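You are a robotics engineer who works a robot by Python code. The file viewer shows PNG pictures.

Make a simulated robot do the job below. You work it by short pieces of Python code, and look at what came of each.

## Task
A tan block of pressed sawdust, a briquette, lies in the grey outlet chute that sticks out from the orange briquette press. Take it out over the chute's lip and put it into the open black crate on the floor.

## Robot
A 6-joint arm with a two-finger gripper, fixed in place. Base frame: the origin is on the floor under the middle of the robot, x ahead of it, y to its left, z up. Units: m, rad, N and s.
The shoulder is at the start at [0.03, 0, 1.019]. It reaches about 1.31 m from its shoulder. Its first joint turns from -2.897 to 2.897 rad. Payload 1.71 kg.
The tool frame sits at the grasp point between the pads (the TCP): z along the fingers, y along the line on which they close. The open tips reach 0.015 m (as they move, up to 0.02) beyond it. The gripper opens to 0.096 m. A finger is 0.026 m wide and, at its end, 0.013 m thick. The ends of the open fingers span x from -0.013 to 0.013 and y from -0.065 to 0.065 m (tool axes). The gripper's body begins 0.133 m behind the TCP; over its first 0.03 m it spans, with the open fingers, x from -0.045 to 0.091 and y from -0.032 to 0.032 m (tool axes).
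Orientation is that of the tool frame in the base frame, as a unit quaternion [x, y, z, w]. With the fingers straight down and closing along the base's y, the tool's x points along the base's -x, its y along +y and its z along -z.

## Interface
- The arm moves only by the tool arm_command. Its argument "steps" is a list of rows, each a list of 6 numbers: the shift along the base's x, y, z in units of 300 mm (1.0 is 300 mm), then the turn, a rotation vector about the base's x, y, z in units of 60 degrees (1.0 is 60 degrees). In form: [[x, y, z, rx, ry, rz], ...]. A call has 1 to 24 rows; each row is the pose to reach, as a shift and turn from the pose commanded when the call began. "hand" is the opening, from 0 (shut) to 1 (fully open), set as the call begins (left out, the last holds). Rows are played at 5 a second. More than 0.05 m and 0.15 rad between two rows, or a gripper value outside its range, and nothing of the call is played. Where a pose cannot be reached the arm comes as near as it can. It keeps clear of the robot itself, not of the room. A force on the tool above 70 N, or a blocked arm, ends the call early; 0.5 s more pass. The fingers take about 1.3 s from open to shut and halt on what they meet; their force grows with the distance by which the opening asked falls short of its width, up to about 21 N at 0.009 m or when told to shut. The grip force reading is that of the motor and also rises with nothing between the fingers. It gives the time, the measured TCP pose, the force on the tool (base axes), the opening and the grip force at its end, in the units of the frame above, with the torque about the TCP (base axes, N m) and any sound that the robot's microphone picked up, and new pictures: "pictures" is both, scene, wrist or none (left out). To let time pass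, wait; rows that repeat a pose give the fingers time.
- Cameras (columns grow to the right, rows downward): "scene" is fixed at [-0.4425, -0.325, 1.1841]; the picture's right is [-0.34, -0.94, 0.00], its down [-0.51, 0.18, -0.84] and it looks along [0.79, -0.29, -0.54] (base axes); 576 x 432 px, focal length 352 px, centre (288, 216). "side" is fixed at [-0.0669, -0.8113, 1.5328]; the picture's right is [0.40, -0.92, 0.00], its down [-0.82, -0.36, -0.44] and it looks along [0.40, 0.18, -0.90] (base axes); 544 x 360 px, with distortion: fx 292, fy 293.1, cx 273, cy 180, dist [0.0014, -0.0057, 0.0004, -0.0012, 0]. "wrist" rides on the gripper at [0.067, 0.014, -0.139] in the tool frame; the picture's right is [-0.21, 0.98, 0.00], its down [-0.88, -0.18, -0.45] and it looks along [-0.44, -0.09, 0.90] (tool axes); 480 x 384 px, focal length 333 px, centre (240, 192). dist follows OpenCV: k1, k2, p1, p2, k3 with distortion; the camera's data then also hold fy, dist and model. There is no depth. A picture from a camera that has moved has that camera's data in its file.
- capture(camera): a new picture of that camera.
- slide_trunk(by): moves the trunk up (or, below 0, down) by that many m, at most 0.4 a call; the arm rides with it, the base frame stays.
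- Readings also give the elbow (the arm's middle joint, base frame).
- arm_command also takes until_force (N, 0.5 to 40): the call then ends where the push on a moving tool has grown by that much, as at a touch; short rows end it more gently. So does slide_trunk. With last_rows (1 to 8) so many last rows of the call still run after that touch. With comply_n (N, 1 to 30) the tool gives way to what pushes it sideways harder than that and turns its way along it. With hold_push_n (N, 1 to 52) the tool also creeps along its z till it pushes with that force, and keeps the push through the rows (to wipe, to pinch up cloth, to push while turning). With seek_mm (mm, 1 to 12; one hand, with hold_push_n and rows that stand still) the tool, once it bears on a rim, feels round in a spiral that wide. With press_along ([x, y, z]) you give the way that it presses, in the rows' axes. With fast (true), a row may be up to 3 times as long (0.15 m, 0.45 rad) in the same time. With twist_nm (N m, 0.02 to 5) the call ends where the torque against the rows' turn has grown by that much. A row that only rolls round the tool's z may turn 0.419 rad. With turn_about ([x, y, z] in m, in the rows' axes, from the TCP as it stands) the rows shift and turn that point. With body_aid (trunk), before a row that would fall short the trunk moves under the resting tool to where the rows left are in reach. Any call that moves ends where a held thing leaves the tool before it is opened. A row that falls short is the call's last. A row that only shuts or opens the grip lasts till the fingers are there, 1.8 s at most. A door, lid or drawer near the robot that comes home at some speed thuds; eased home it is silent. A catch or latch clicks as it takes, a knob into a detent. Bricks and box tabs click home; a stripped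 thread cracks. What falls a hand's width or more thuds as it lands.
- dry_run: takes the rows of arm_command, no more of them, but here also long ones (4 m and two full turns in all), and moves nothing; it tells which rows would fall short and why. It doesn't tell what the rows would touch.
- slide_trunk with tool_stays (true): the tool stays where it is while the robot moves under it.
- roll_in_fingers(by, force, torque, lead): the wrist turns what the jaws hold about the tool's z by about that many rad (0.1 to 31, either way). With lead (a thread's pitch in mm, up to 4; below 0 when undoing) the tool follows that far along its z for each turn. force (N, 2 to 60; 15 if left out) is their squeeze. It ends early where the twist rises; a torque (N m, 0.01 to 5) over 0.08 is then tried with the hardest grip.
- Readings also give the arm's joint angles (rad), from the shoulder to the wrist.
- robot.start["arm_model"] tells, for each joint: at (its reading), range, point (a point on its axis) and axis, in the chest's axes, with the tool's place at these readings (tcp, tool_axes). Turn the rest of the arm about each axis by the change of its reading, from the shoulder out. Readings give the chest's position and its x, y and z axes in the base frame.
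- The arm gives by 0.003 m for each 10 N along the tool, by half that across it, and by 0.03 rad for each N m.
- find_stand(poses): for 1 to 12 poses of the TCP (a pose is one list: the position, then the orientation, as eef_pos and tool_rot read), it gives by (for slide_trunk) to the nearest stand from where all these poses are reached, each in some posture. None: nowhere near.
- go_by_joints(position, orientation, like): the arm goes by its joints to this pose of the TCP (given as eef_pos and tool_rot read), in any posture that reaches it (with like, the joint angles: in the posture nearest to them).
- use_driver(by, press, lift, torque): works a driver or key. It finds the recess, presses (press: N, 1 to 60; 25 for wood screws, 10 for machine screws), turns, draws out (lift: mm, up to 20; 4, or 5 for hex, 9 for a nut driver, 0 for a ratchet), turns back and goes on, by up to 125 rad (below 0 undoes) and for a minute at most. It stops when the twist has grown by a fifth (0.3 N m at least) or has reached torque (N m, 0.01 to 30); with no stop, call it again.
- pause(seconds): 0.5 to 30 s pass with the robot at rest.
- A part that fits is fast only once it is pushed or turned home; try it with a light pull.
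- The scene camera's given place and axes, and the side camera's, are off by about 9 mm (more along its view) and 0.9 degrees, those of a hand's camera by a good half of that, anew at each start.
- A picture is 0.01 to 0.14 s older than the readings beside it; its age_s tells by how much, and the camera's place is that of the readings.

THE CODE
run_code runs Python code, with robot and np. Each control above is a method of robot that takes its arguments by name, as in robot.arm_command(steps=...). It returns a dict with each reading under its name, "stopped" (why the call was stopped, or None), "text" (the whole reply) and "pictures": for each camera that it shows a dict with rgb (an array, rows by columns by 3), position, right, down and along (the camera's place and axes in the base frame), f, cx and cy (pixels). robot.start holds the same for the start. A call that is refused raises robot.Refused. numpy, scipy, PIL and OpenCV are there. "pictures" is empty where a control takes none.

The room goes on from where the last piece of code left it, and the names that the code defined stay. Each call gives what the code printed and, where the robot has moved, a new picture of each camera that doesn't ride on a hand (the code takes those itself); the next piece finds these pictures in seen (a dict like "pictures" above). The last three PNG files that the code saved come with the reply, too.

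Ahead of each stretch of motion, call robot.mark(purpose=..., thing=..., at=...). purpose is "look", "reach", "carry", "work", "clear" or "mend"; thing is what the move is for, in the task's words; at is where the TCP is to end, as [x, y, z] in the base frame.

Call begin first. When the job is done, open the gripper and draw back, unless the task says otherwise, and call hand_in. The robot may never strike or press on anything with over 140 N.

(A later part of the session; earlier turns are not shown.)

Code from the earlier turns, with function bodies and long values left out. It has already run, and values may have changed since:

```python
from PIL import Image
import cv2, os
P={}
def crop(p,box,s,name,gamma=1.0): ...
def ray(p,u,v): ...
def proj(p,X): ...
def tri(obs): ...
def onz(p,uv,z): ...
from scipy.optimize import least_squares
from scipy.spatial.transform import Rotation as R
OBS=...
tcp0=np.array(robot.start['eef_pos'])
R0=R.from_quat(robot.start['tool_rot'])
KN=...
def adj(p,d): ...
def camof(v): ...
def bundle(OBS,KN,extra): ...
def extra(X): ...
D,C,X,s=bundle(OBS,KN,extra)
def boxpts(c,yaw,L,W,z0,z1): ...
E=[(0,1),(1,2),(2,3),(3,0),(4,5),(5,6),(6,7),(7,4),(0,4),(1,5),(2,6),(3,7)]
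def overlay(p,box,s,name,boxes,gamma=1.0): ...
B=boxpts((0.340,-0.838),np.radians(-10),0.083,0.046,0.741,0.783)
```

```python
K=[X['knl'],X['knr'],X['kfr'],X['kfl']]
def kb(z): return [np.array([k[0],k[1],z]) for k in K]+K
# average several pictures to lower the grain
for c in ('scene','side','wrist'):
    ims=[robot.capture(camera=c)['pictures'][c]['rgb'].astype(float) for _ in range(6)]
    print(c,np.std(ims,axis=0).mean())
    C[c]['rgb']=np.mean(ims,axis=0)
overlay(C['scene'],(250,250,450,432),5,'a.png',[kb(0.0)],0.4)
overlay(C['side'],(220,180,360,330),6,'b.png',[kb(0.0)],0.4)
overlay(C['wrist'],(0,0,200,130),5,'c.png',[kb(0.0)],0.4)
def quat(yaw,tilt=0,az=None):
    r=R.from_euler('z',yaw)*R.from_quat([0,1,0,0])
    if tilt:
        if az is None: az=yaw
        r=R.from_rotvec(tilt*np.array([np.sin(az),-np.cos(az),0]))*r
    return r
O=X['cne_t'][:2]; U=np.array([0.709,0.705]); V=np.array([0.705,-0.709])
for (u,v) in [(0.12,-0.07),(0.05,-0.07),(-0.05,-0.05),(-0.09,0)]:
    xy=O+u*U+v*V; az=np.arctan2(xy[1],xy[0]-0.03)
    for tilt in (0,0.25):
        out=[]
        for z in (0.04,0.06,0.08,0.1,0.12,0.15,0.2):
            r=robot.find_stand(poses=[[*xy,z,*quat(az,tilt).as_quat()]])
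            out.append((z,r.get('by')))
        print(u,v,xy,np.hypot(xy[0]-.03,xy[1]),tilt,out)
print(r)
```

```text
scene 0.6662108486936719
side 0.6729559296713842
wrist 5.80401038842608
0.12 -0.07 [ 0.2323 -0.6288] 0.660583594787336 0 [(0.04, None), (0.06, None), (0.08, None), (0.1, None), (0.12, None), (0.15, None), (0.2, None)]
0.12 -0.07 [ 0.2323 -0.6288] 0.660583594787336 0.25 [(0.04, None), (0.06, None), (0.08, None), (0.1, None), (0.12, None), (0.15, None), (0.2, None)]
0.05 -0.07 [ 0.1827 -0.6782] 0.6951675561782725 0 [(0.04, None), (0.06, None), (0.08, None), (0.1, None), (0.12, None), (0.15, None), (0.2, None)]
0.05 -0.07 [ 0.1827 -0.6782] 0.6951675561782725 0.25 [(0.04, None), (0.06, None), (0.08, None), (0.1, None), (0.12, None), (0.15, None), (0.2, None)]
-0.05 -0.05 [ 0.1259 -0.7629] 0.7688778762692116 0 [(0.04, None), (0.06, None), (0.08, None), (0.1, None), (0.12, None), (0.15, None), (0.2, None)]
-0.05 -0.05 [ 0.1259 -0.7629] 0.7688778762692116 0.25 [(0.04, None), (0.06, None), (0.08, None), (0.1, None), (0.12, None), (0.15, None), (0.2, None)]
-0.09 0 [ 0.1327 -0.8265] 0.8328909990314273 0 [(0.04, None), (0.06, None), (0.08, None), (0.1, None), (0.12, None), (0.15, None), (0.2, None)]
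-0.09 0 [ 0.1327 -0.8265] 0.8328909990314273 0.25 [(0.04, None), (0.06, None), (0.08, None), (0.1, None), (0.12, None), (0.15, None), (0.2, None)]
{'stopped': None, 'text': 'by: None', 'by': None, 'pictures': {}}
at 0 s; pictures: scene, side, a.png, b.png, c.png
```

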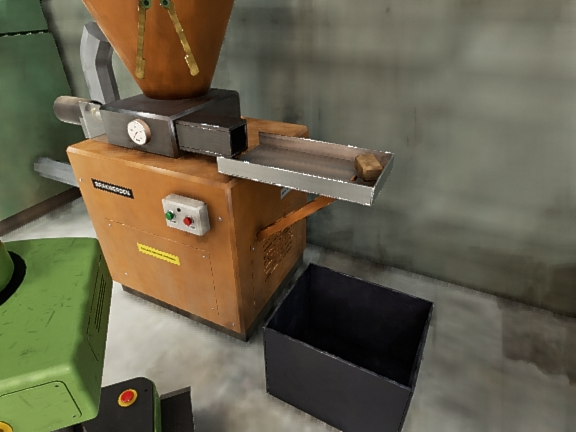

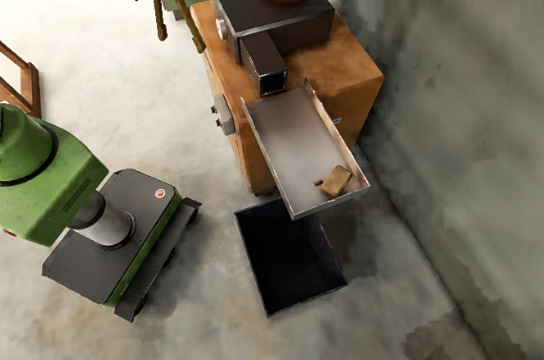

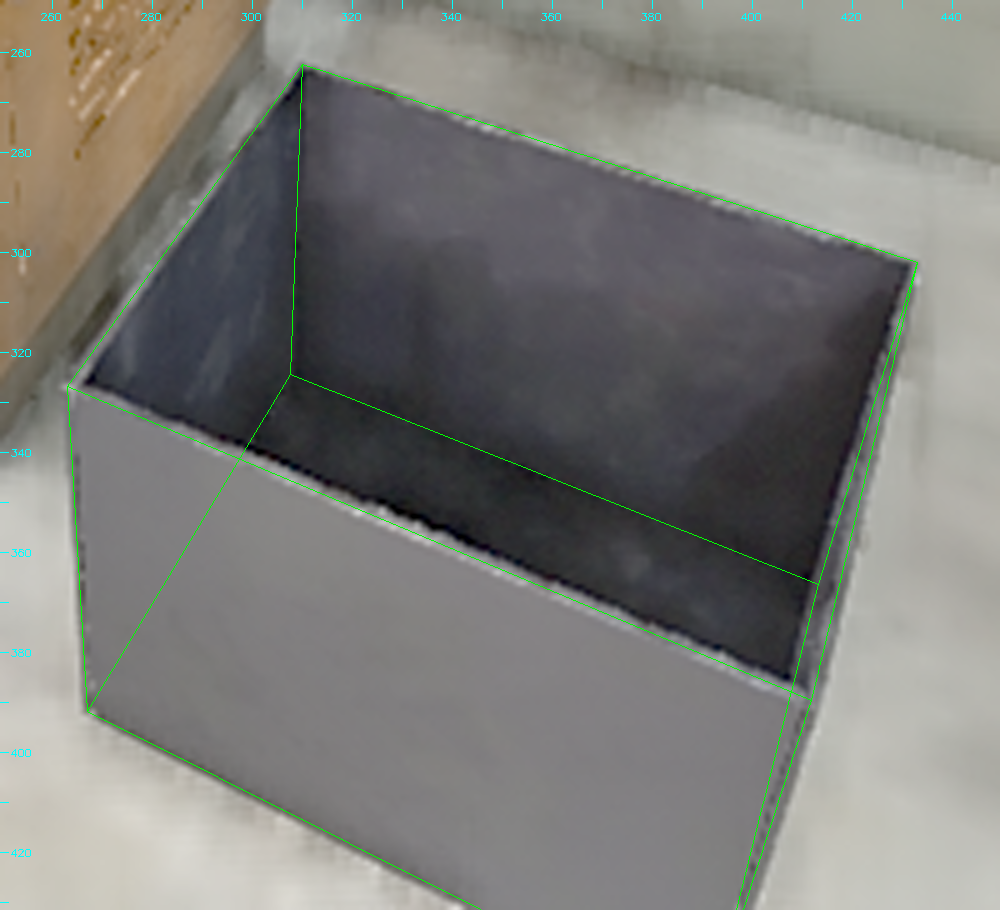

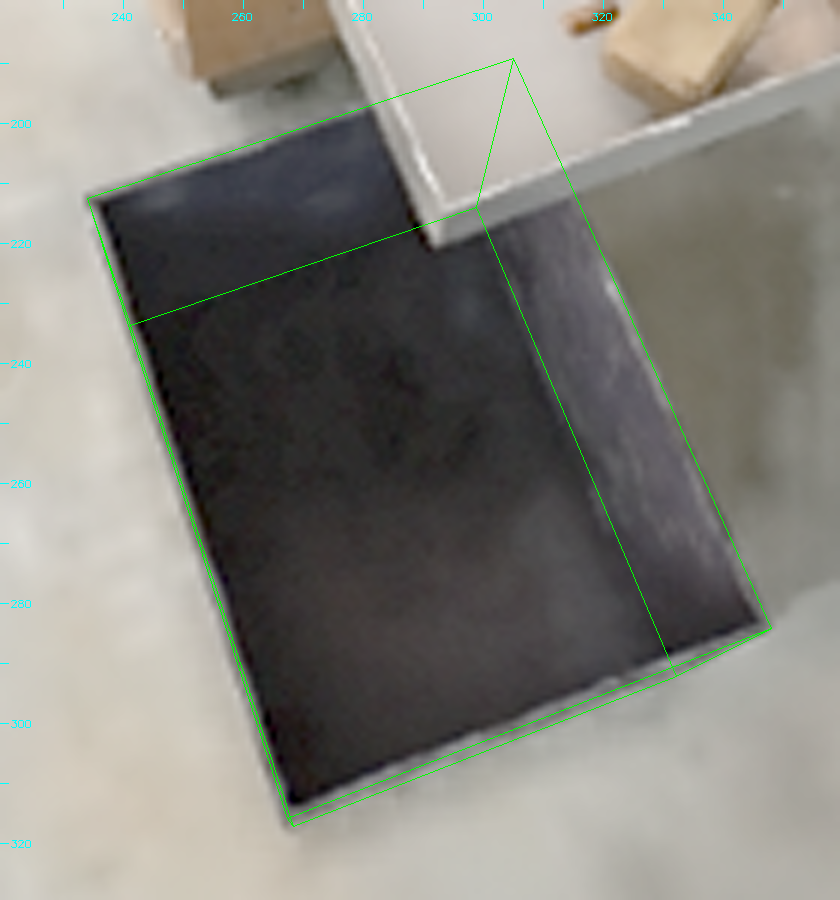

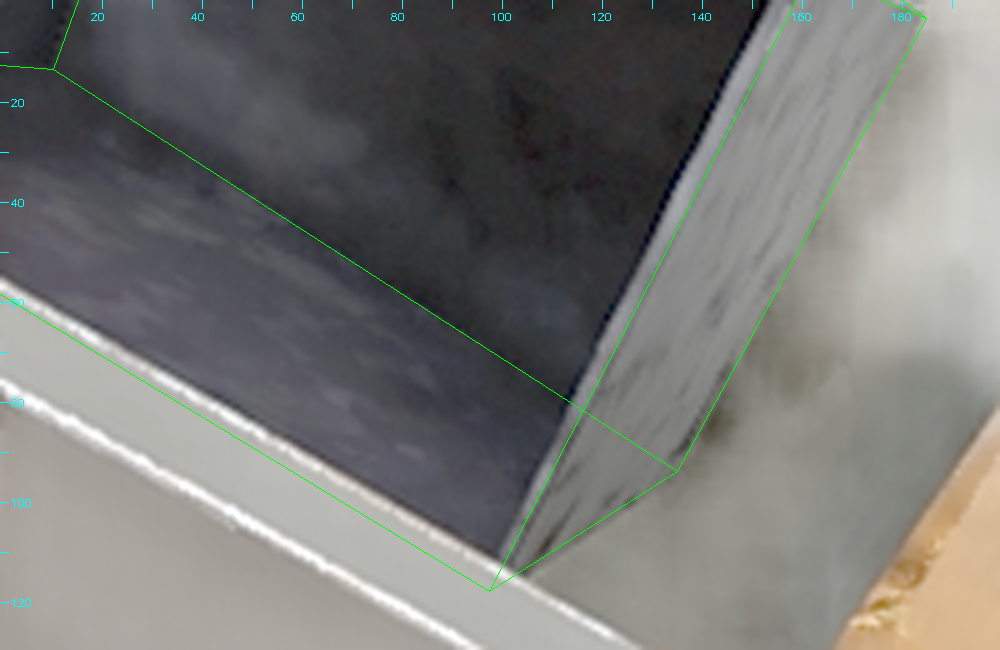

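```python
import time
t=time.time()
for (u,v) in [(0.12,-0.07),(0.0,-0.07)]:
    xy=O+u*U+v*V; az=np.arctan2(xy[1],xy[0]-0.03)
    for tilt in (0,0.25):
        out=[]
        for z in (0.22,0.25,0.3,0.35,0.4,0.5):
            r=robot.find_stand(poses=[[*xy,z,*quat(az,tilt).as_quat()]])
            out.append((z,r.get('by')))
        print(u,v,xy,tilt,out)
print(time.time()-t)
def row(p,r,p0,r0): return [*((np.array(p)-p0)/0.3),*((r*r0.inv()).as_rotvec()/np.radians(60))]
xy=O+0.1*U-0.07*V; az=np.arctan2(xy[1],xy[0]-0.03)
zs=[0.9,0.7,0.6,0.5,0.45,0.4,0.35,0.3,0.25,0.2]
r=robot.dry_run(steps=[row([*xy,z],quat(az,0.2),tcp0,R0) for z in zs]); print(r['text'])
```

```text
0.12 -0.07 [ 0.2323 -0.6288] 0 [(0.22, None), (0.25, None), (0.3, None), (0.35, None), (0.4, None), (0.5, -0.1)]
0.12 -0.07 [ 0.2323 -0.6288] 0.25 [(0.22, None), (0.25, None), (0.3, None), (0.35, None), (0.4, None), (0.5, None)]
0.0 -0.07 [ 0.1472 -0.7134] 0 [(0.22, None), (0.25, None), (0.3, -0.1), (0.35, -0.1), (0.4, 0.0), (0.5, 0.0)]
0.0 -0.07 [ 0.1472 -0.7134] 0.25 [(0.22, None), (0.25, None), (0.3, None), (0.35, None), (0.4, None), (0.5, -0.1)]
3.130593776702881
would fall short: row 4, 5, 6, 7, 8, 9, 10 (row 4: joint 3 at its end (1 is at the shoulder); short by 0.098 m and 0.0 rad; no clear posture reaches the last pose from here; with body_aid the robot looks for a place from which the rows are in reach)
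at 0 s; pictures: scene, side
```

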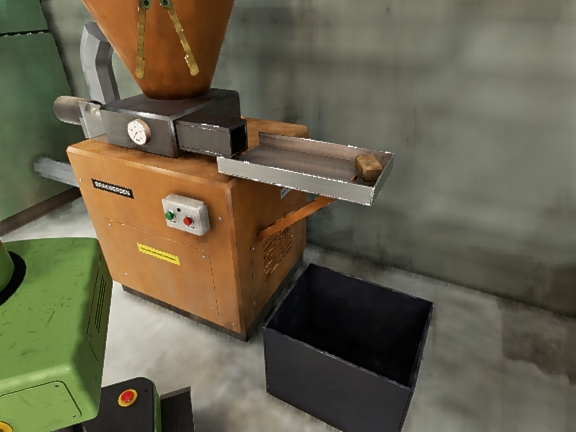

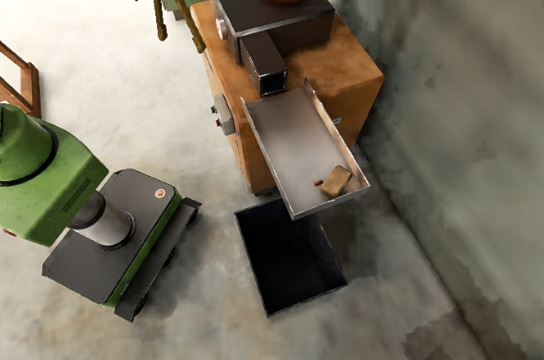

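```python
az=np.radians(-77)
for rr in (0.69,0.70,0.71,0.72,0.73,0.75,0.78):
    xy=np.array([0.03+rr*np.cos(az),rr*np.sin(az)])
    zs=[0.6,0.5,0.45]+list(np.arange(0.43,0.345,-0.005))
    r=robot.dry_run(steps=[row([0.09,-0.78,0.85],quat(np.radians(44)),tcp0,R0)]+[row([*xy,z],quat(np.radians(44)),tcp0,R0) for z in zs])
    import re
    m=re.search(r'row (\d+)',r['text']); 
    print(rr,xy,zs[int(m.group(1))-2] if m else None,r['text'][r['text'].find('('):][:130])
def ease(n):
    t=np.arange(1,n+1)/n; return 0.5-0.5*np.cos(np.pi*t)
def trap(n,k=3):
    w=np.array([min(1,(i+1)/(k+1),(n-i)/(k+1)) for i in range(n)]); return np.cumsum(w)/w.sum()
yaw=np.radians(-13); a=np.array([np.cos(yaw),np.sin(yaw),0]); b=np.array([-np.sin(yaw),np.cos(yaw),0])
pre=np.array([0.343,-0.838,0.85])+0.02*a+0.002*b
full=np.array(row(pre,quat(yaw),tcp0,R0))
rows=[(full*s).tolist() for s in trap(15)]
print(pre,np.max(np.linalg.norm(np.diff(np.array(rows)[:,:3],axis=0),axis=1))*0.3)
print(robot.dry_run(steps=rows+[row(pre-[0,0,0.09],quat(yaw),tcp0,R0)])['text'])
```

```text
0.69 [ 0.1852 -0.6723] 0.42 (row 7: joint 3 at its end (1 is at the shoulder); short by 0.006 m and 0.0 rad; the last pose is in reach with the trunk moved by
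0.7 [ 0.1875 -0.6821] 0.36999999999999994 (row 17: joint 2, 3 at its end (1 is at the shoulder); short by 0.004 m and 0.0 rad; the last pose is in reach with the trunk move
0.71 [ 0.1897 -0.6918] 0.36999999999999994 (row 17: joint 2, 3 at its end (1 is at the shoulder); short by 0.005 m and 0.0 rad; the last pose is in reach with the trunk move
0.72 [ 0.192  -0.7015] 0.36999999999999994 (row 17: joint 2, 3 at its end (1 is at the shoulder); short by 0.007 m and 0.0 rad; the last pose is in reach with the trunk move
0.73 [ 0.1942 -0.7113] 0.37499999999999994 (row 16: joint 2 at its end (1 is at the shoulder); short by 0.005 m and 0.0 rad; the last pose is in reach with the trunk moved b
0.75 [ 0.1987 -0.7308] 0.37999999999999995 (row 15: joint 2 at its end (1 is at the shoulder); short by 0.006 m and 0.0 rad; the last pose is in reach with the trunk moved b
0.78 [ 0.2055 -0.76  ] 0.39499999999999996 (row 12: joint 2 at its end (1 is at the shoulder); short by 0.003 m and 0.0 rad; the last pose is in reach with the trunk moved b
[ 0.3629 -0.8406  0.85  ] 0.04390852528364624
every row is in reach
at 0 s; pictures: scene, side
```

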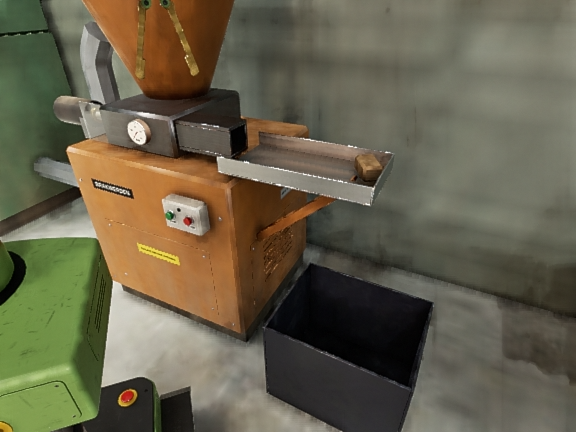

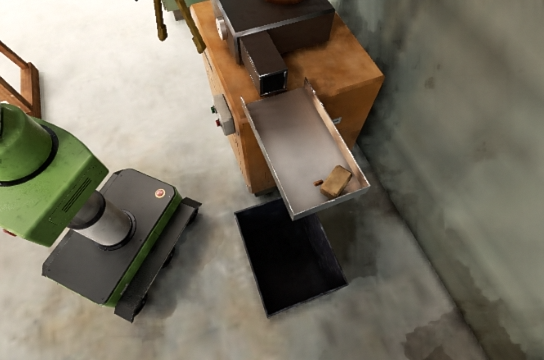

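```python
robot.mark(purpose="reach",thing="briquette",at=[0.363,-0.841,0.768])
r=robot.arm_command(steps=rows,hand=0.76,pictures="wrist")
print(r['text'])
cmd_p=pre.copy(); cmd_r=quat(yaw)
P['w1']=robot.capture(camera='wrist')['pictures']['wrist']
C['w1']=adj(P['w1'],D['wrist'])
B=boxpts((0.343,-0.838),np.radians(-13),0.095,0.053,0.741,0.783)
CH=[X['cne_t'],X['cfe_t'],X['cfe_t']+[*(0.2*U),0],X['cne_t']+[*(0.2*U),0]]
CH=[c-[0,0,0.046] for c in CH]+CH
overlay(C['w1'],(0,0,480,384),2.5,'a.png',[B,CH])
crop(C['w1'],(130,20,370,260),5,'b.png')
```

```text
time: 4.0
eef_pos: [0.3622, -0.8393, 0.8491]
tool_rot: [0.11, 0.994, 0.0, -0.001]
wrist_force: [-0.2, 0.8, -0.9]
moment: [-0.01, -0.03, 0.01]
opening: 0.0726
grasp_force: 0.0
joint angles: [1.211, 0.904, 0.0, 2.068, 0.014, 1.566, -0.99]
elbow: [0.1694, -0.3665, 1.3297]
joints allow a turn about the tool's z of: [3.84, -1.92]
trunk travel left (down, up): [-0.186, 0.204]
chest position: [0.0161, -0.0002, 1.0186]
chest axes: [[0.9999, 0.0001, -0.0155], [-0.0001, 1.0, 0.0001], [0.0155, -0.0001, 0.9999]]
at 4 s; pictures: scene, side, a.png, b.png
```

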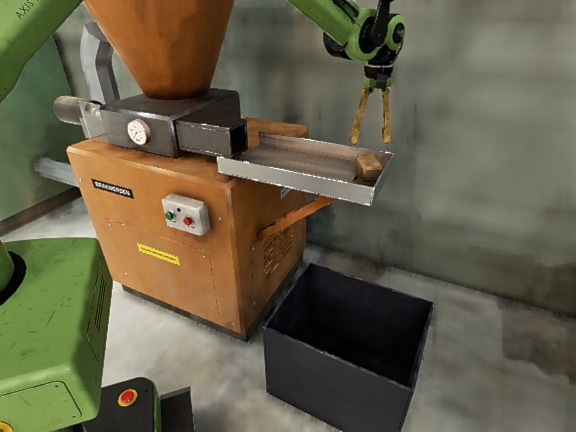

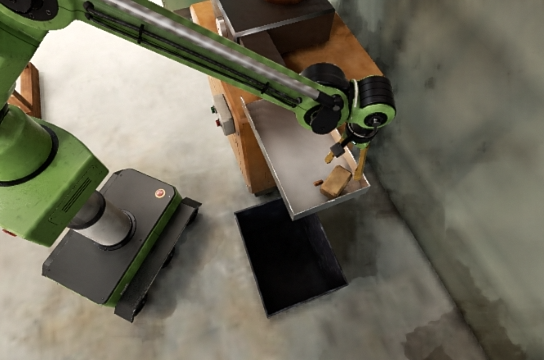

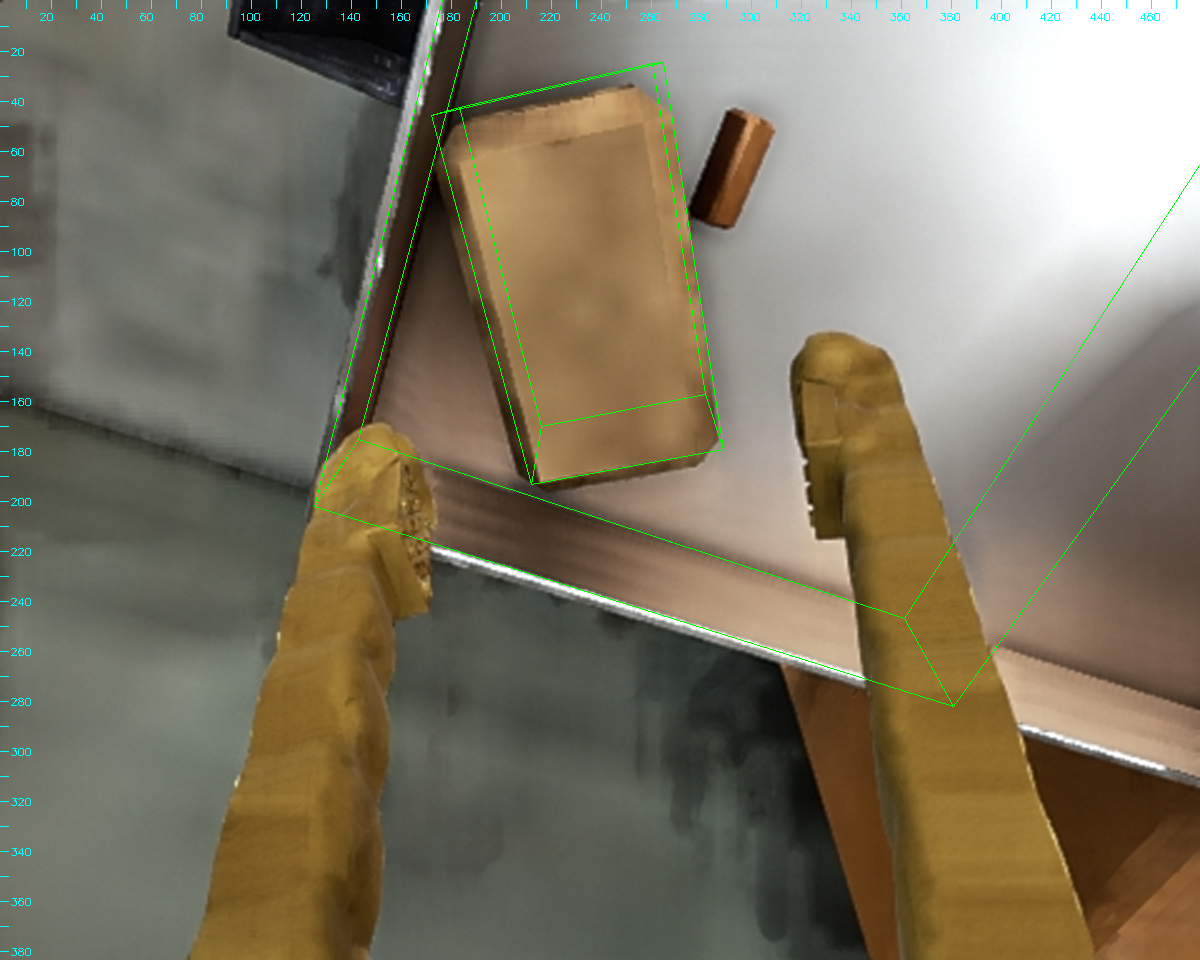

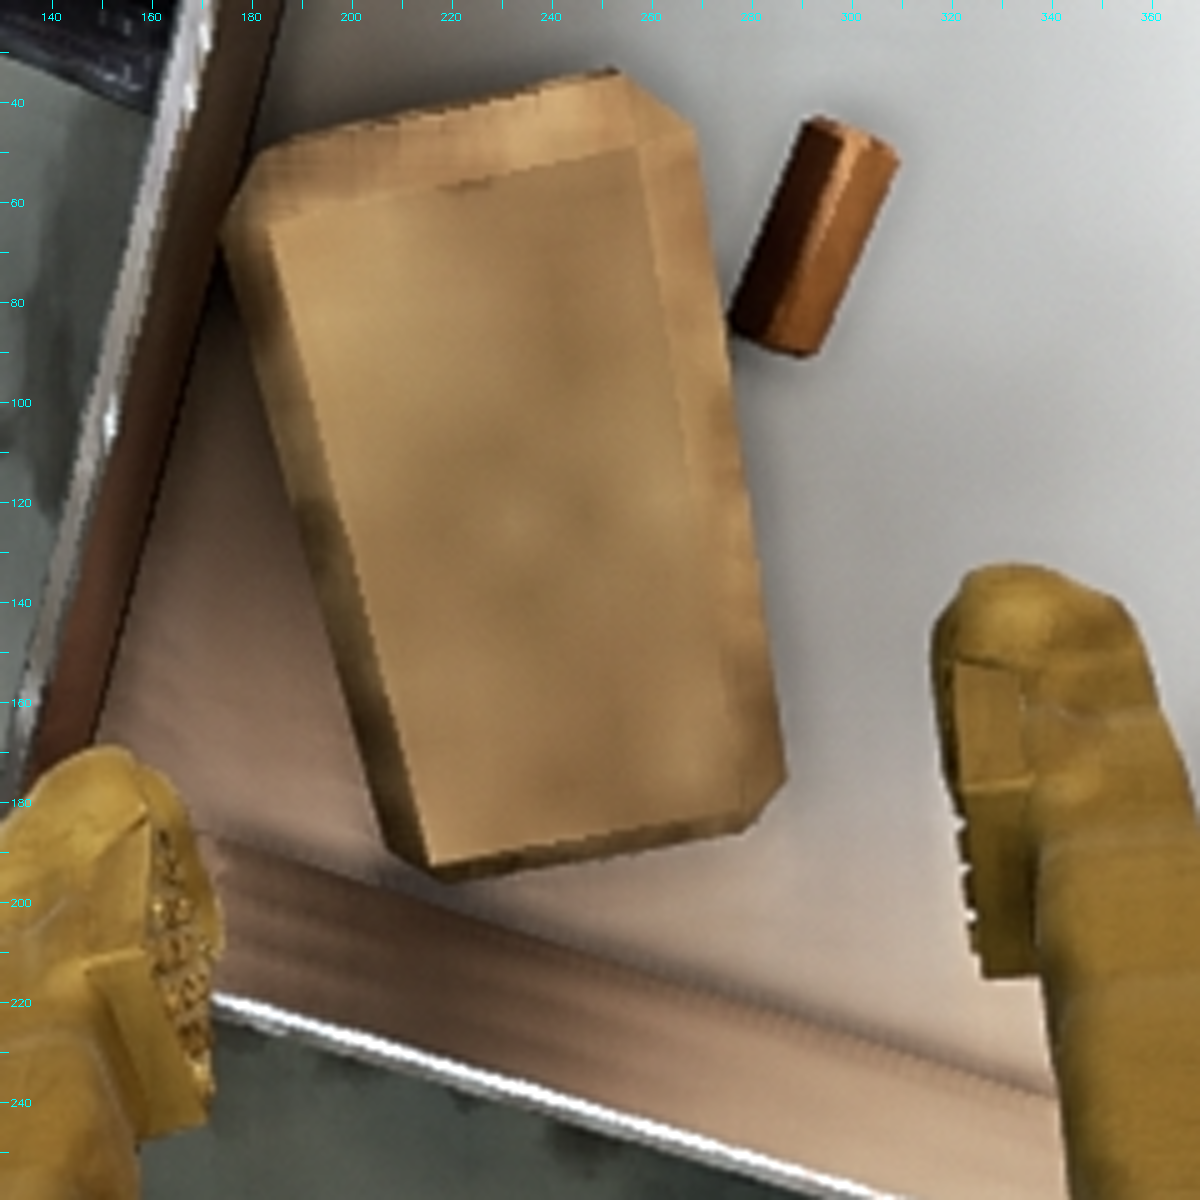

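```python
w=C['w1']
print('bit',tri([(w,(293,67)),(C['scene'],(353.3,177.7)),(C['side'],(318,182.3))]))
top=[(183.8,64.3),(257.3,48.7),(277,180.5),(215.3,192)]
T=np.array([onz(w,uv,0.783) for uv in top]); print(T,T.mean(0))
d=(T[2]+T[3]-T[0]-T[1])/2; print('yaw',np.degrees(np.arctan2(d[1],d[0])),np.linalg.norm(d),np.linalg.norm(T[1]-T[0]),np.linalg.norm(T[2]-T[3]))
S=np.array([onz(w,uv,0.777) for uv in [(173.5,65),(268.5,44.5),(287,175),(206.5,189)]]); print(S,S.mean(0),np.linalg.norm(S[1]-S[0]),np.linalg.norm(S[2]-S[3]))
W1=np.array([onz(w,uv,0.787) for uv in [(173,22),(153.5,106),(136.5,172)]]); W2=np.array([onz(w,uv,0.787) for uv in [(175,217.5),(310,259)]])
print(W1,(W1[:,:2]-O)@U,W2,(W2[:,:2]-O)@V)
F=np.array([onz(w,uv,0.741) for uv in [(186,21),(149,167)]]);print((F[:,:2]-O)@U)
cen=S.mean(0)
yw=np.arctan2(d[1],d[0]); a=np.array([np.cos(yw),np.sin(yw),0]); b=np.array([-np.sin(yw),np.cos(yw),0])
for s_ in (0.012,0.016,0.02):
  for op in (0.066,0.0726):
    g=cen+s_*a+0.001*b
    cs=np.array([g-b*(op/2+0.016)+a*e*0.013 for e in(-1,1)])
    print(s_,op,g,'end',((cs[:,:2]-W1[1,:2])@U).min(),'far',(-(cs[:,:2]-W2[0,:2])@V).min())
print('bit ends',[( (onz(w,uv,0.746)-cen)@a,(onz(w,uv,0.746)-cen)@b) for uv in [(276,85),(292,90)]])
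tcp=np.array(r['eef_pos']);Rt=R.from_quat(r['tool_rot'])
for sg in(-1,1): print([np.round(proj(w,tcp+Rt.apply([x,sg*0.0363,z])),1) for x,z in((0,0),(0,0.015),(0.013,0),(-0.013,0))])
for c in('scene','side'): C[c]['rgb']=seen[c]['rgb']
crop(C['scene'],(290,0,430,210),5,'a.png',0.7)
crop(C['side'],(270,50,410,230),6,'b.png',0.7)
for c in('scene','side'): print(c,[proj(C[c],tcp+Rt.apply([0,sg*0.044,0.016])) for sg in(-1,1)],proj(C[c],tcp+[0,0,0.252]))
```

```text
bit (array([ 0.336 , -0.7911,  0.7432]), [0.0004116147287302999, 0.000255081820419752, 0.0002422124444585219])
[[ 0.3022 -0.8519  0.783 ]
 [ 0.3122 -0.8102  0.783 ]
 [ 0.3928 -0.8304  0.783 ]
 [ 0.3832 -0.8721  0.783 ]] [ 0.3476 -0.8411  0.783 ]
yaw -14.06294968051968 0.08328025622690836 0.04292721152560511 0.04270615785237671
[[ 0.3001 -0.8587  0.777 ]
 [ 0.3133 -0.8033  0.777 ]
 [ 0.3946 -0.8231  0.777 ]
 [ 0.381  -0.8783  0.777 ]] [ 0.3472 -0.8409  0.777 ] 0.05702265091491287 0.056835212948899025
[[ 0.281  -0.8461  0.787 ]
 [ 0.315  -0.8789  0.787 ]
 [ 0.347  -0.9111  0.787 ]] [0.0013 0.0024 0.0023] [[ 0.3876 -0.9054  0.787 ]
 [ 0.4608 -0.8317  0.787 ]] [0.2356 0.235 ]
[0.0013 0.003 ]
0.012 0.066 [ 0.3591 -0.8428  0.777 ] end 0.008028508977394537 far 0.027993390273099036
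0.012 0.0726 [ 0.3591 -0.8428  0.777 ] end 0.0052032171640554094 far 0.026289123712528433
0.016 0.066 [ 0.363  -0.8438  0.777 ] end 0.01009428662657106 far 0.024568794135718348
0.016 0.0726 [ 0.363  -0.8438  0.777 ] end 0.007268994813231933 far 0.022864527575147748
0.02 0.066 [ 0.3669 -0.8447  0.777 ] end 0.012160064275747505 far 0.021144197998337583
0.02 0.0726 [ 0.3669 -0.8447  0.777 ] end 0.009334772462408377 far 0.01943993143776698
bit ends [(np.float64(-0.013718087071905256), np.float64(0.03173322257914688)), (np.float64(-0.008294779517632902), np.float64(0.042315859176279856))]
[array([173.7, 206.3]), array([178.9, 192.2]), array([165.3, 181.9]), array([181.5, 229.1])]
[array([327.5, 177.1]), array([320.3, 164.7]), array([324.7, 150.4]), array([330.1, 201.8])]
scene [array([383.3165, 140.561 ]), array([351.966 , 142.0382])] [381.42    30.5461]
side [array([356.4956, 174.9724]), array([328.6655, 158.4066])] [372.4037  99.9086]
at 4 s; pictures: a.png, b.png
```

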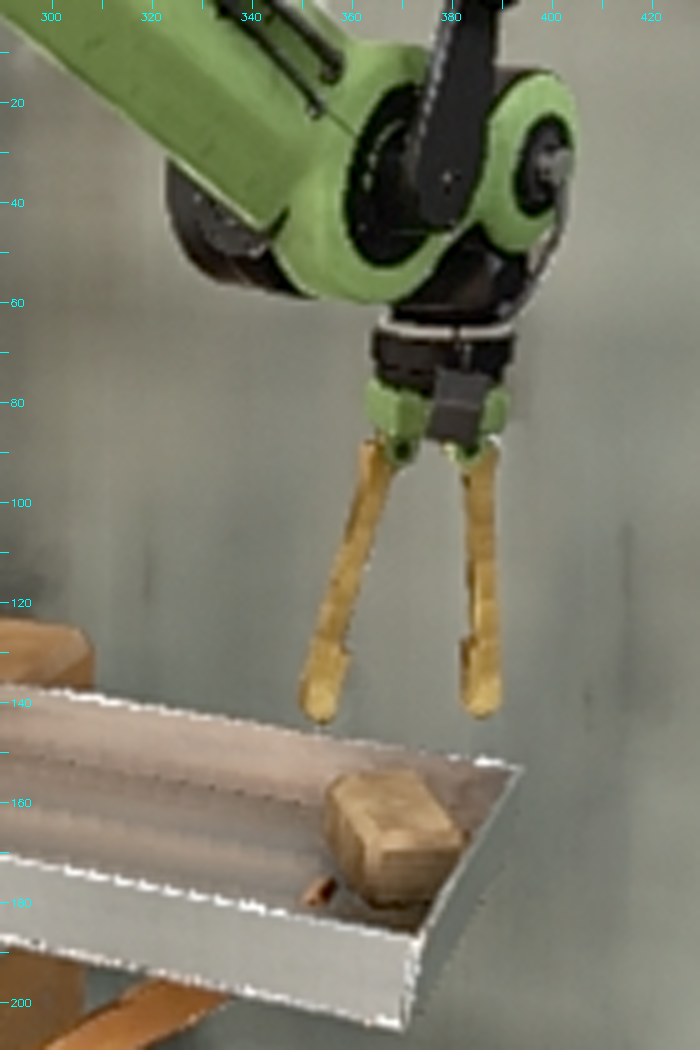

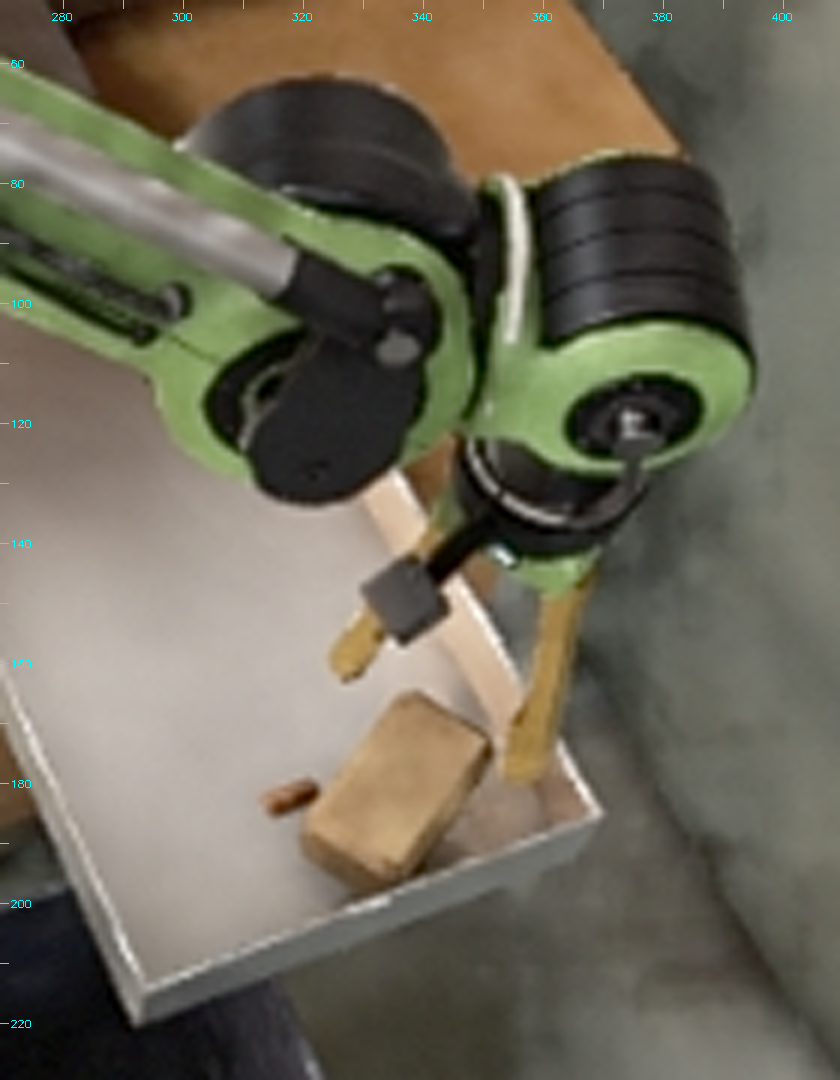

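```python
g=cen+0.016*a+0.0005*b; g[2]=0.769
robot.mark(purpose="reach",thing="briquette",at=g.tolist())
full=np.array(row(g,quat(yw),tcp,Rt))
r=robot.arm_command(steps=[(full*s).tolist() for s in ease(6)],pictures="wrist")
print(r['text']); F0=np.array(r['wrist_force'])
crop(r['pictures']['wrist'],(0,0,480,384),2,'a.png')
if r['stopped'] is None and np.linalg.norm(F0)<4 and np.linalg.norm(np.array(r['eef_pos'])-g)<0.004:
    r=robot.arm_command(steps=[[0]*6],hand=0,pictures="wrist")
    print(r['text'])
    crop(r['pictures']['wrist'],(0,0,480,384),2,'b.png')
```

```text
time: 5.7
eef_pos: [0.3635, -0.8447, 0.7713]
tool_rot: [0.123, 0.992, 0.0, 0.001]
wrist_force: [0.4, 0.1, -0.7]
moment: [0.02, 0.0, -0.01]
opening: 0.0726
grasp_force: 0.0
joint angles: [1.211, 1.002, 0.0, 2.169, 0.016, 1.562, -0.965]
elbow: [0.1808, -0.3952, 1.2885]
joints allow a turn about the tool's z of: [3.84, -1.92]
trunk travel left (down, up): [-0.186, 0.204]
chest position: [0.0162, -0.0002, 1.0186]
chest axes: [[0.9999, 0.0, -0.0156], [0.0, 1.0, 0.0001], [0.0156, -0.0001, 0.9999]]
time: 6.8
eef_pos: [0.3634, -0.8432, 0.7715]
tool_rot: [0.125, 0.992, -0.002, 0.0]
wrist_force: [0.9, -1.6, 1.3]
mean force: [0.28, 0.3, 1.31]
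moment: [-0.17, -0.01, 0.02]
opening: 0.0616
grasp_force: 20.1
joint angles: [1.211, 1.002, 0.0, 2.168, 0.012, 1.562, -0.958]
elbow: [0.1771, -0.3962, 1.2895]
joints allow a turn about the tool's z of: [3.84, -1.92]
trunk travel left (down, up): [-0.186, 0.204]
chest position: [0.0162, -0.0002, 1.0186]
chest axes: [[0.9999, 0.0, -0.0156], [0.0, 1.0, 0.0001], [0.0156, -0.0001, 0.9999]]
at 7 s; pictures: scene, side, a.png, b.png
```

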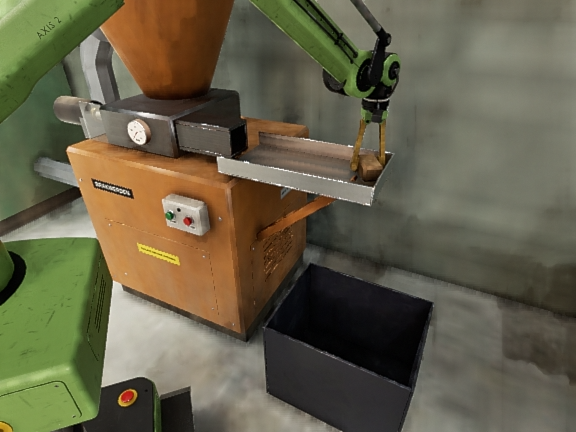

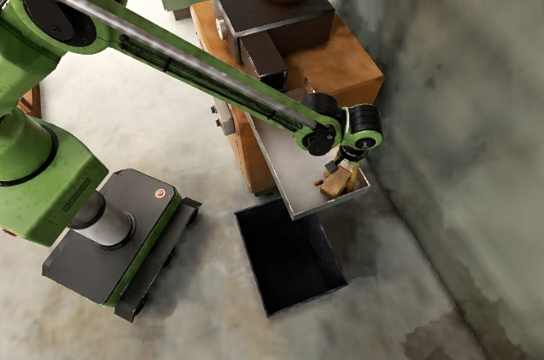

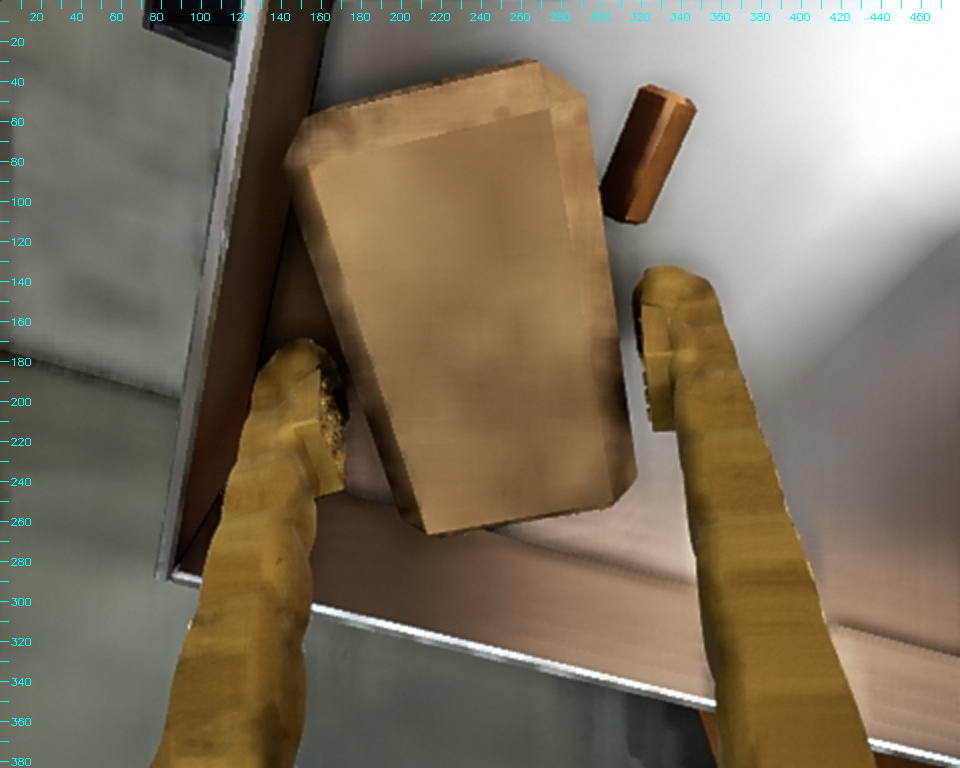

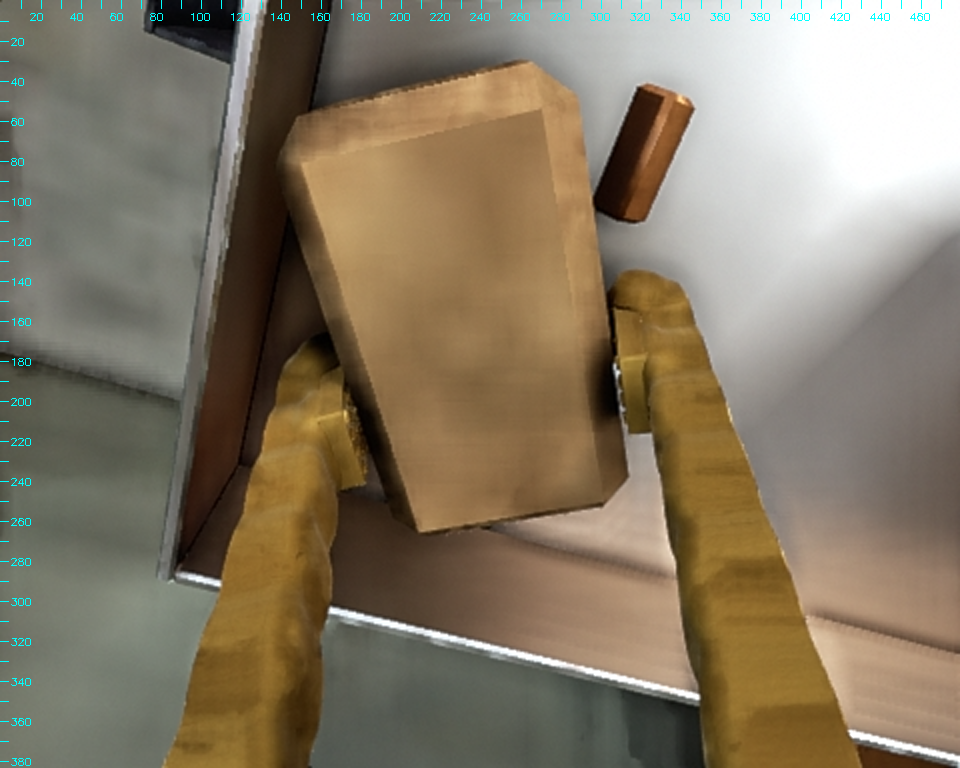

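```python
tcp=np.array(r['eef_pos']);Rt=R.from_quat(r['tool_rot'])
for c in('scene','side'): C[c]['rgb']=seen[c]['rgb']
def frame(p):
    azm=np.arctan2(p[1],p[0]-0.03); return np.array([np.cos(azm),np.sin(azm),0]),np.array([-np.sin(azm),np.cos(azm),0])
Z=np.array([0,0,1.])
def circ(c,e1,e2,rad,n=24): 
    t=np.linspace(0,2*np.pi,n,endpoint=False); return c+rad*(np.outer(np.cos(t),e1)+np.outer(np.sin(t),e2))
def rings(p):
    er,et=frame(p); Wc=p+0.252*Z; H=Wc-0.1*er
    return [circ(Wc+t*et,er,Z,0.035) for t in(-0.05,0,0.05)]+[circ(H+t*et,er,Z,0.052) for t in(-0.09,-0.05,0,0.045,0.09)]+[circ(p+h*Z,er,et,0.04) for h in(0.135,0.16,0.19)]
def ov2(p,box,s,name,rs,gamma=0.7):
    crop(p,box,s,name,gamma); im=np.array(Image.open(name))
    for ring in rs:
        uv=np.array([((proj(p,Y)-box[:2]+0.5)*s) for Y in ring]).astype(np.int32); cv2.polylines(im,[uv],True,(255,0,0),1)
    Image.fromarray(im).save(name)
ov2(C['scene'],(280,0,430,210),5,'a.png',rings(tcp))
ov2(C['side'],(260,70,410,230),6,'b.png',rings(tcp))
```

```text
at 7 s; pictures: a.png, b.png
```

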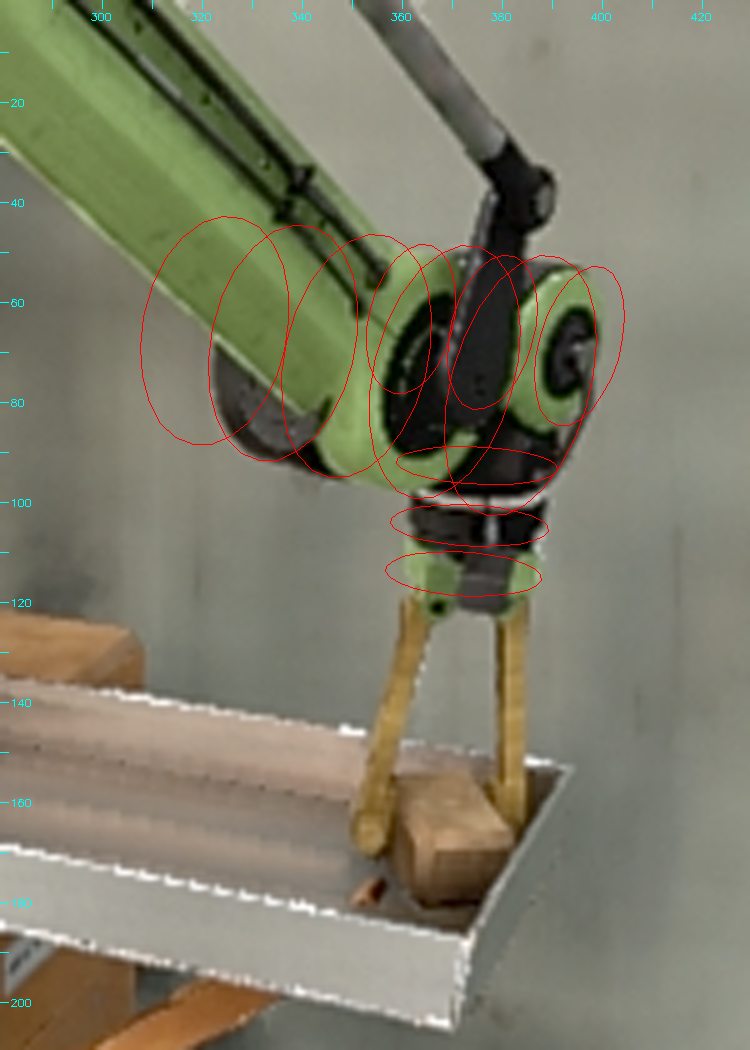

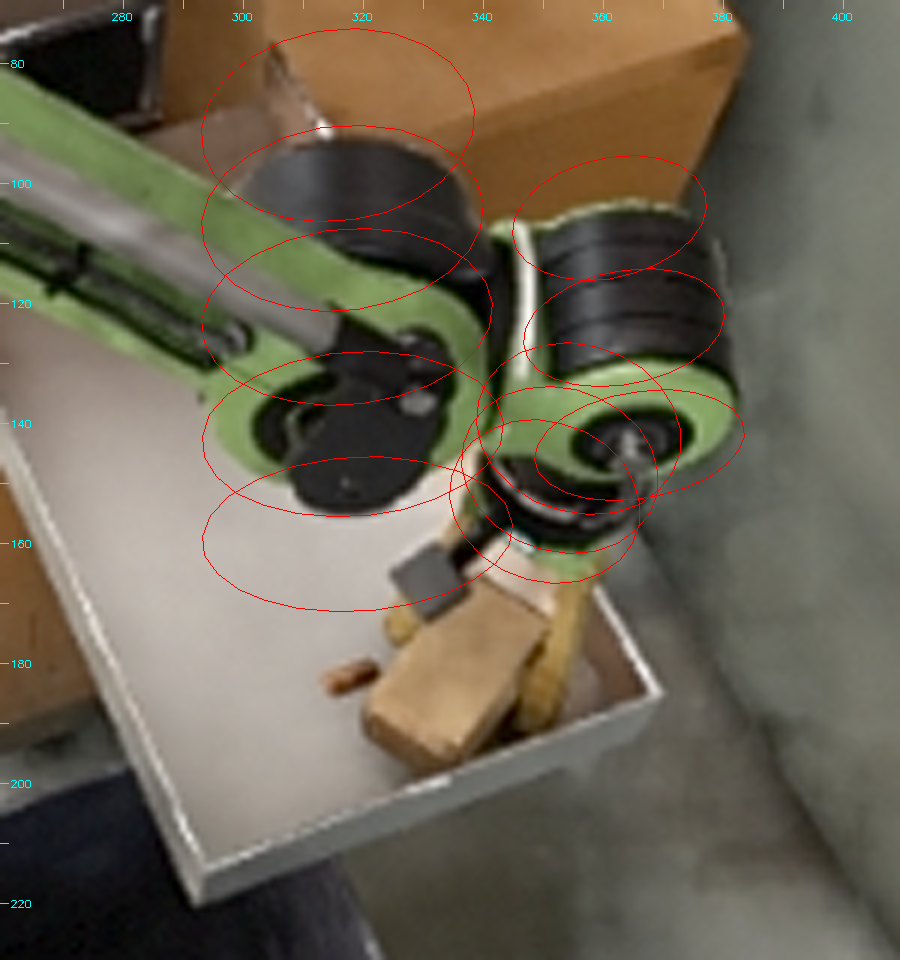

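```python
from scipy.interpolate import BSpline
end=np.array([0.172,-0.705,0.373])
ctrl=np.array([tcp,tcp+[0.002,0.002,0.06],tcp+[0.002,0.002,0.115],[0.26,-0.835,0.89],[0.12,-0.81,0.885],[0.055,-0.785,0.84],[0.055,-0.76,0.70],[0.065,-0.745,0.55],[0.10,-0.73,0.43],end])
k=3;n=len(ctrl); kn=np.r_[[0]*k,np.linspace(0,1,n-k+1),[1]*k]
sp=BSpline(kn,ctrl,k); tt=np.linspace(0,1,2000); pp=sp(tt); L=np.r_[0,np.cumsum(np.linalg.norm(np.diff(pp,axis=0),axis=1))]
wts=np.array([0.2,0.4,0.6,0.75,0.85]+[1]*16+[0.8,0.5,0.2]); ss=np.cumsum(wts)/wts.sum()*L[-1]
path=np.array([[np.interp(s,L,pp[:,i]) for i in range(3)] for s in ss])
f=np.clip((ss-0.11)/(0.70-0.11),0,1); f=f*f*(3-2*f); yaws=yw+(np.radians(43.5)-yw)*f
def body(p,y,op=0.0616,held=True):
    rr=quat(y); pts=list(np.vstack(rings(p)))
    bx=lambda xs,ys,zs:[p+rr.apply([x,y_,z]) for x in np.linspace(*xs,5) for y_ in np.linspace(*ys,5) for z in np.linspace(*zs,5)]
    pts+=bx((-0.045,0.091),(-0.035,0.035),(-0.165,-0.12))+bx((-0.013,0.013),(-op/2-0.017,op/2+0.017),(-0.13,0.018))
    if held: pts+=bx((-0.033,0.065),(-0.029,0.029),(-0.012,0.031))
    return np.array(pts)
def dch(pts):
    u=(pts[:,:2]-O)@U; v=(pts[:,:2]-O)@V; z=pts[:,2]
    return np.sqrt(np.maximum(0,np.maximum(-u,u-0.45))**2+np.maximum(0,np.maximum(-v,v-0.237))**2+np.maximum(0,np.maximum(0.737-z,z-0.788))**2).min()
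for p_,y_ in zip(path,yaws): print(p_,round(np.degrees(y_)),round(np.hypot(p_[0]-.03,p_[1]),3),round(dch(body(p_,y_)),3))
rows=[row(p_,quat(y_),tcp,quat(yw)) for p_,y_ in zip(path,yaws)]
print(L[-1],np.diff(ss).max(),np.abs(np.diff(yaws)).max())
print(robot.dry_run(steps=rows)['text'])
```

```text
[ 0.3637 -0.8429  0.7805] -14 0.907 0.0
[ 0.3642 -0.8424  0.7985] -14 0.906 0.0
[ 0.364  -0.8417  0.8254] -14 0.906 0.006
[ 0.3585 -0.8408  0.8586] -14 0.903 0.04
[ 0.3303 -0.8391  0.8822] -14 0.891 0.063
[ 0.286  -0.8354  0.8882] -12 0.874 0.069
[ 0.2413 -0.8302  0.8885] -9 0.857 0.069
[ 0.1969 -0.8232  0.8869] -5 0.84 0.068
[ 0.153  -0.8147  0.8824] 1 0.824 0.068
[ 0.1108 -0.8042  0.8714] 7 0.808 0.077
[ 0.0768 -0.7917  0.8456] 13 0.793 0.094
[ 0.0609 -0.7804  0.8055] 20 0.781 0.1
[ 0.0563 -0.7716  0.7616] 26 0.772 0.1
[ 0.0561 -0.7644  0.7172] 32 0.765 0.097
[ 0.0577 -0.7583  0.6727] 37 0.759 0.082
[ 0.0607 -0.753   0.6281] 41 0.754 0.08
[ 0.0657 -0.7481  0.5837] 43 0.749 0.077
[ 0.0731 -0.7431  0.5396] 43 0.744 0.072
[ 0.084  -0.7376  0.4963] 43 0.74 0.06
[ 0.1012 -0.7305  0.4555] 43 0.734 0.045
[ 0.1254 -0.7215  0.4187] 43 0.728 0.05
[ 0.149 -0.713  0.393] 43 0.723 0.067
[ 0.1653 -0.7073  0.3785] 43 0.72 0.077
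[ 0.172 -0.705  0.373] 43 0.719 0.082
0.9131470166933969 0.04498261165977335 0.11443833461156494
would fall short: row 24 (row 24: joint 2 at its end (1 is at the shoulder); short by 0.007 m and 0.0 rad; the last pose is in reach with the trunk moved by -0.05 m; with body_aid the robot looks for a place from which the rows are in reach)
at 7 s; pictures: scene, side
```

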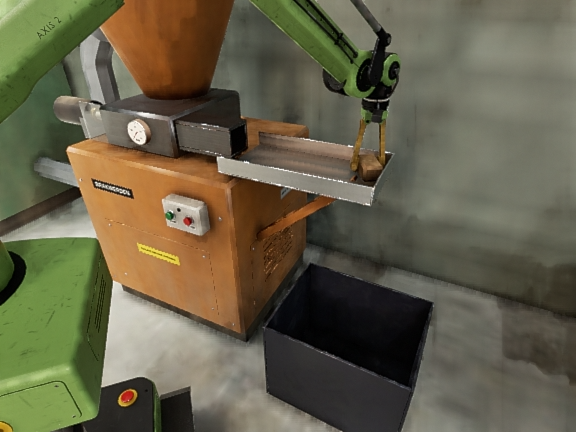

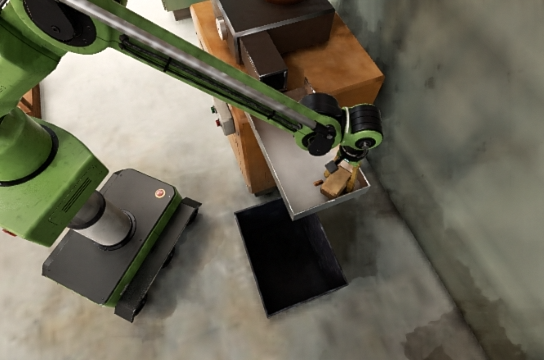

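```python
end=np.array([0.172,-0.703,0.379]); ctrl[-1]=end
sp=BSpline(kn,ctrl,k); pp=sp(tt); L=np.r_[0,np.cumsum(np.linalg.norm(np.diff(pp,axis=0),axis=1))]
ss=np.cumsum(wts)/wts.sum()*L[-1]
path=np.array([[np.interp(s,L,pp[:,i]) for i in range(3)] for s in ss])
rows=[row(p_,quat(y_),tcp,quat(yw)) for p_,y_ in zip(path,yaws)]
cl=[round(dch(body(p_,y_)),3) for p_,y_ in zip(path,yaws)]; print(min(cl[3:]))
t=robot.dry_run(steps=rows)['text']; print(t)
if t.startswith('every row') and min(cl[3:])>0.03:
    robot.mark(purpose="carry",thing="briquette into the black crate",at=[0.172,-0.703,0.193])
    r=robot.arm_command(steps=rows,pictures="wrist"); print(r['text'])
    w=adj(r['pictures']['wrist'],D['wrist'])
    crop(w,(0,0,480,384),2,'a.png',0.6)
```

```text
0.039
every row is in reach
time: 11.9
eef_pos: [0.172, -0.7036, 0.3779]
tool_rot: [-0.367, 0.93, 0.001, 0.0]
wrist_force: [0.0, 0.0, -2.9]
moment: [0.0, -0.02, 0.0]
opening: 0.0616
grasp_force: 20.5
joint angles: [1.388, 1.452, 0.0, 2.876, 0.016, 1.571, -2.14]
elbow: [0.1201, -0.488, 1.0782]
joints allow a turn about the tool's z of: [5.061, -0.873]
trunk travel left (down, up): [-0.186, 0.204]
chest position: [0.0162, -0.0004, 1.0186]
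chest axes: [[0.9999, 0.0, -0.0157], [0.0, 1.0, 0.0002], [0.0157, -0.0002, 0.9999]]
at 12 s; pictures: scene, side, a.png
```

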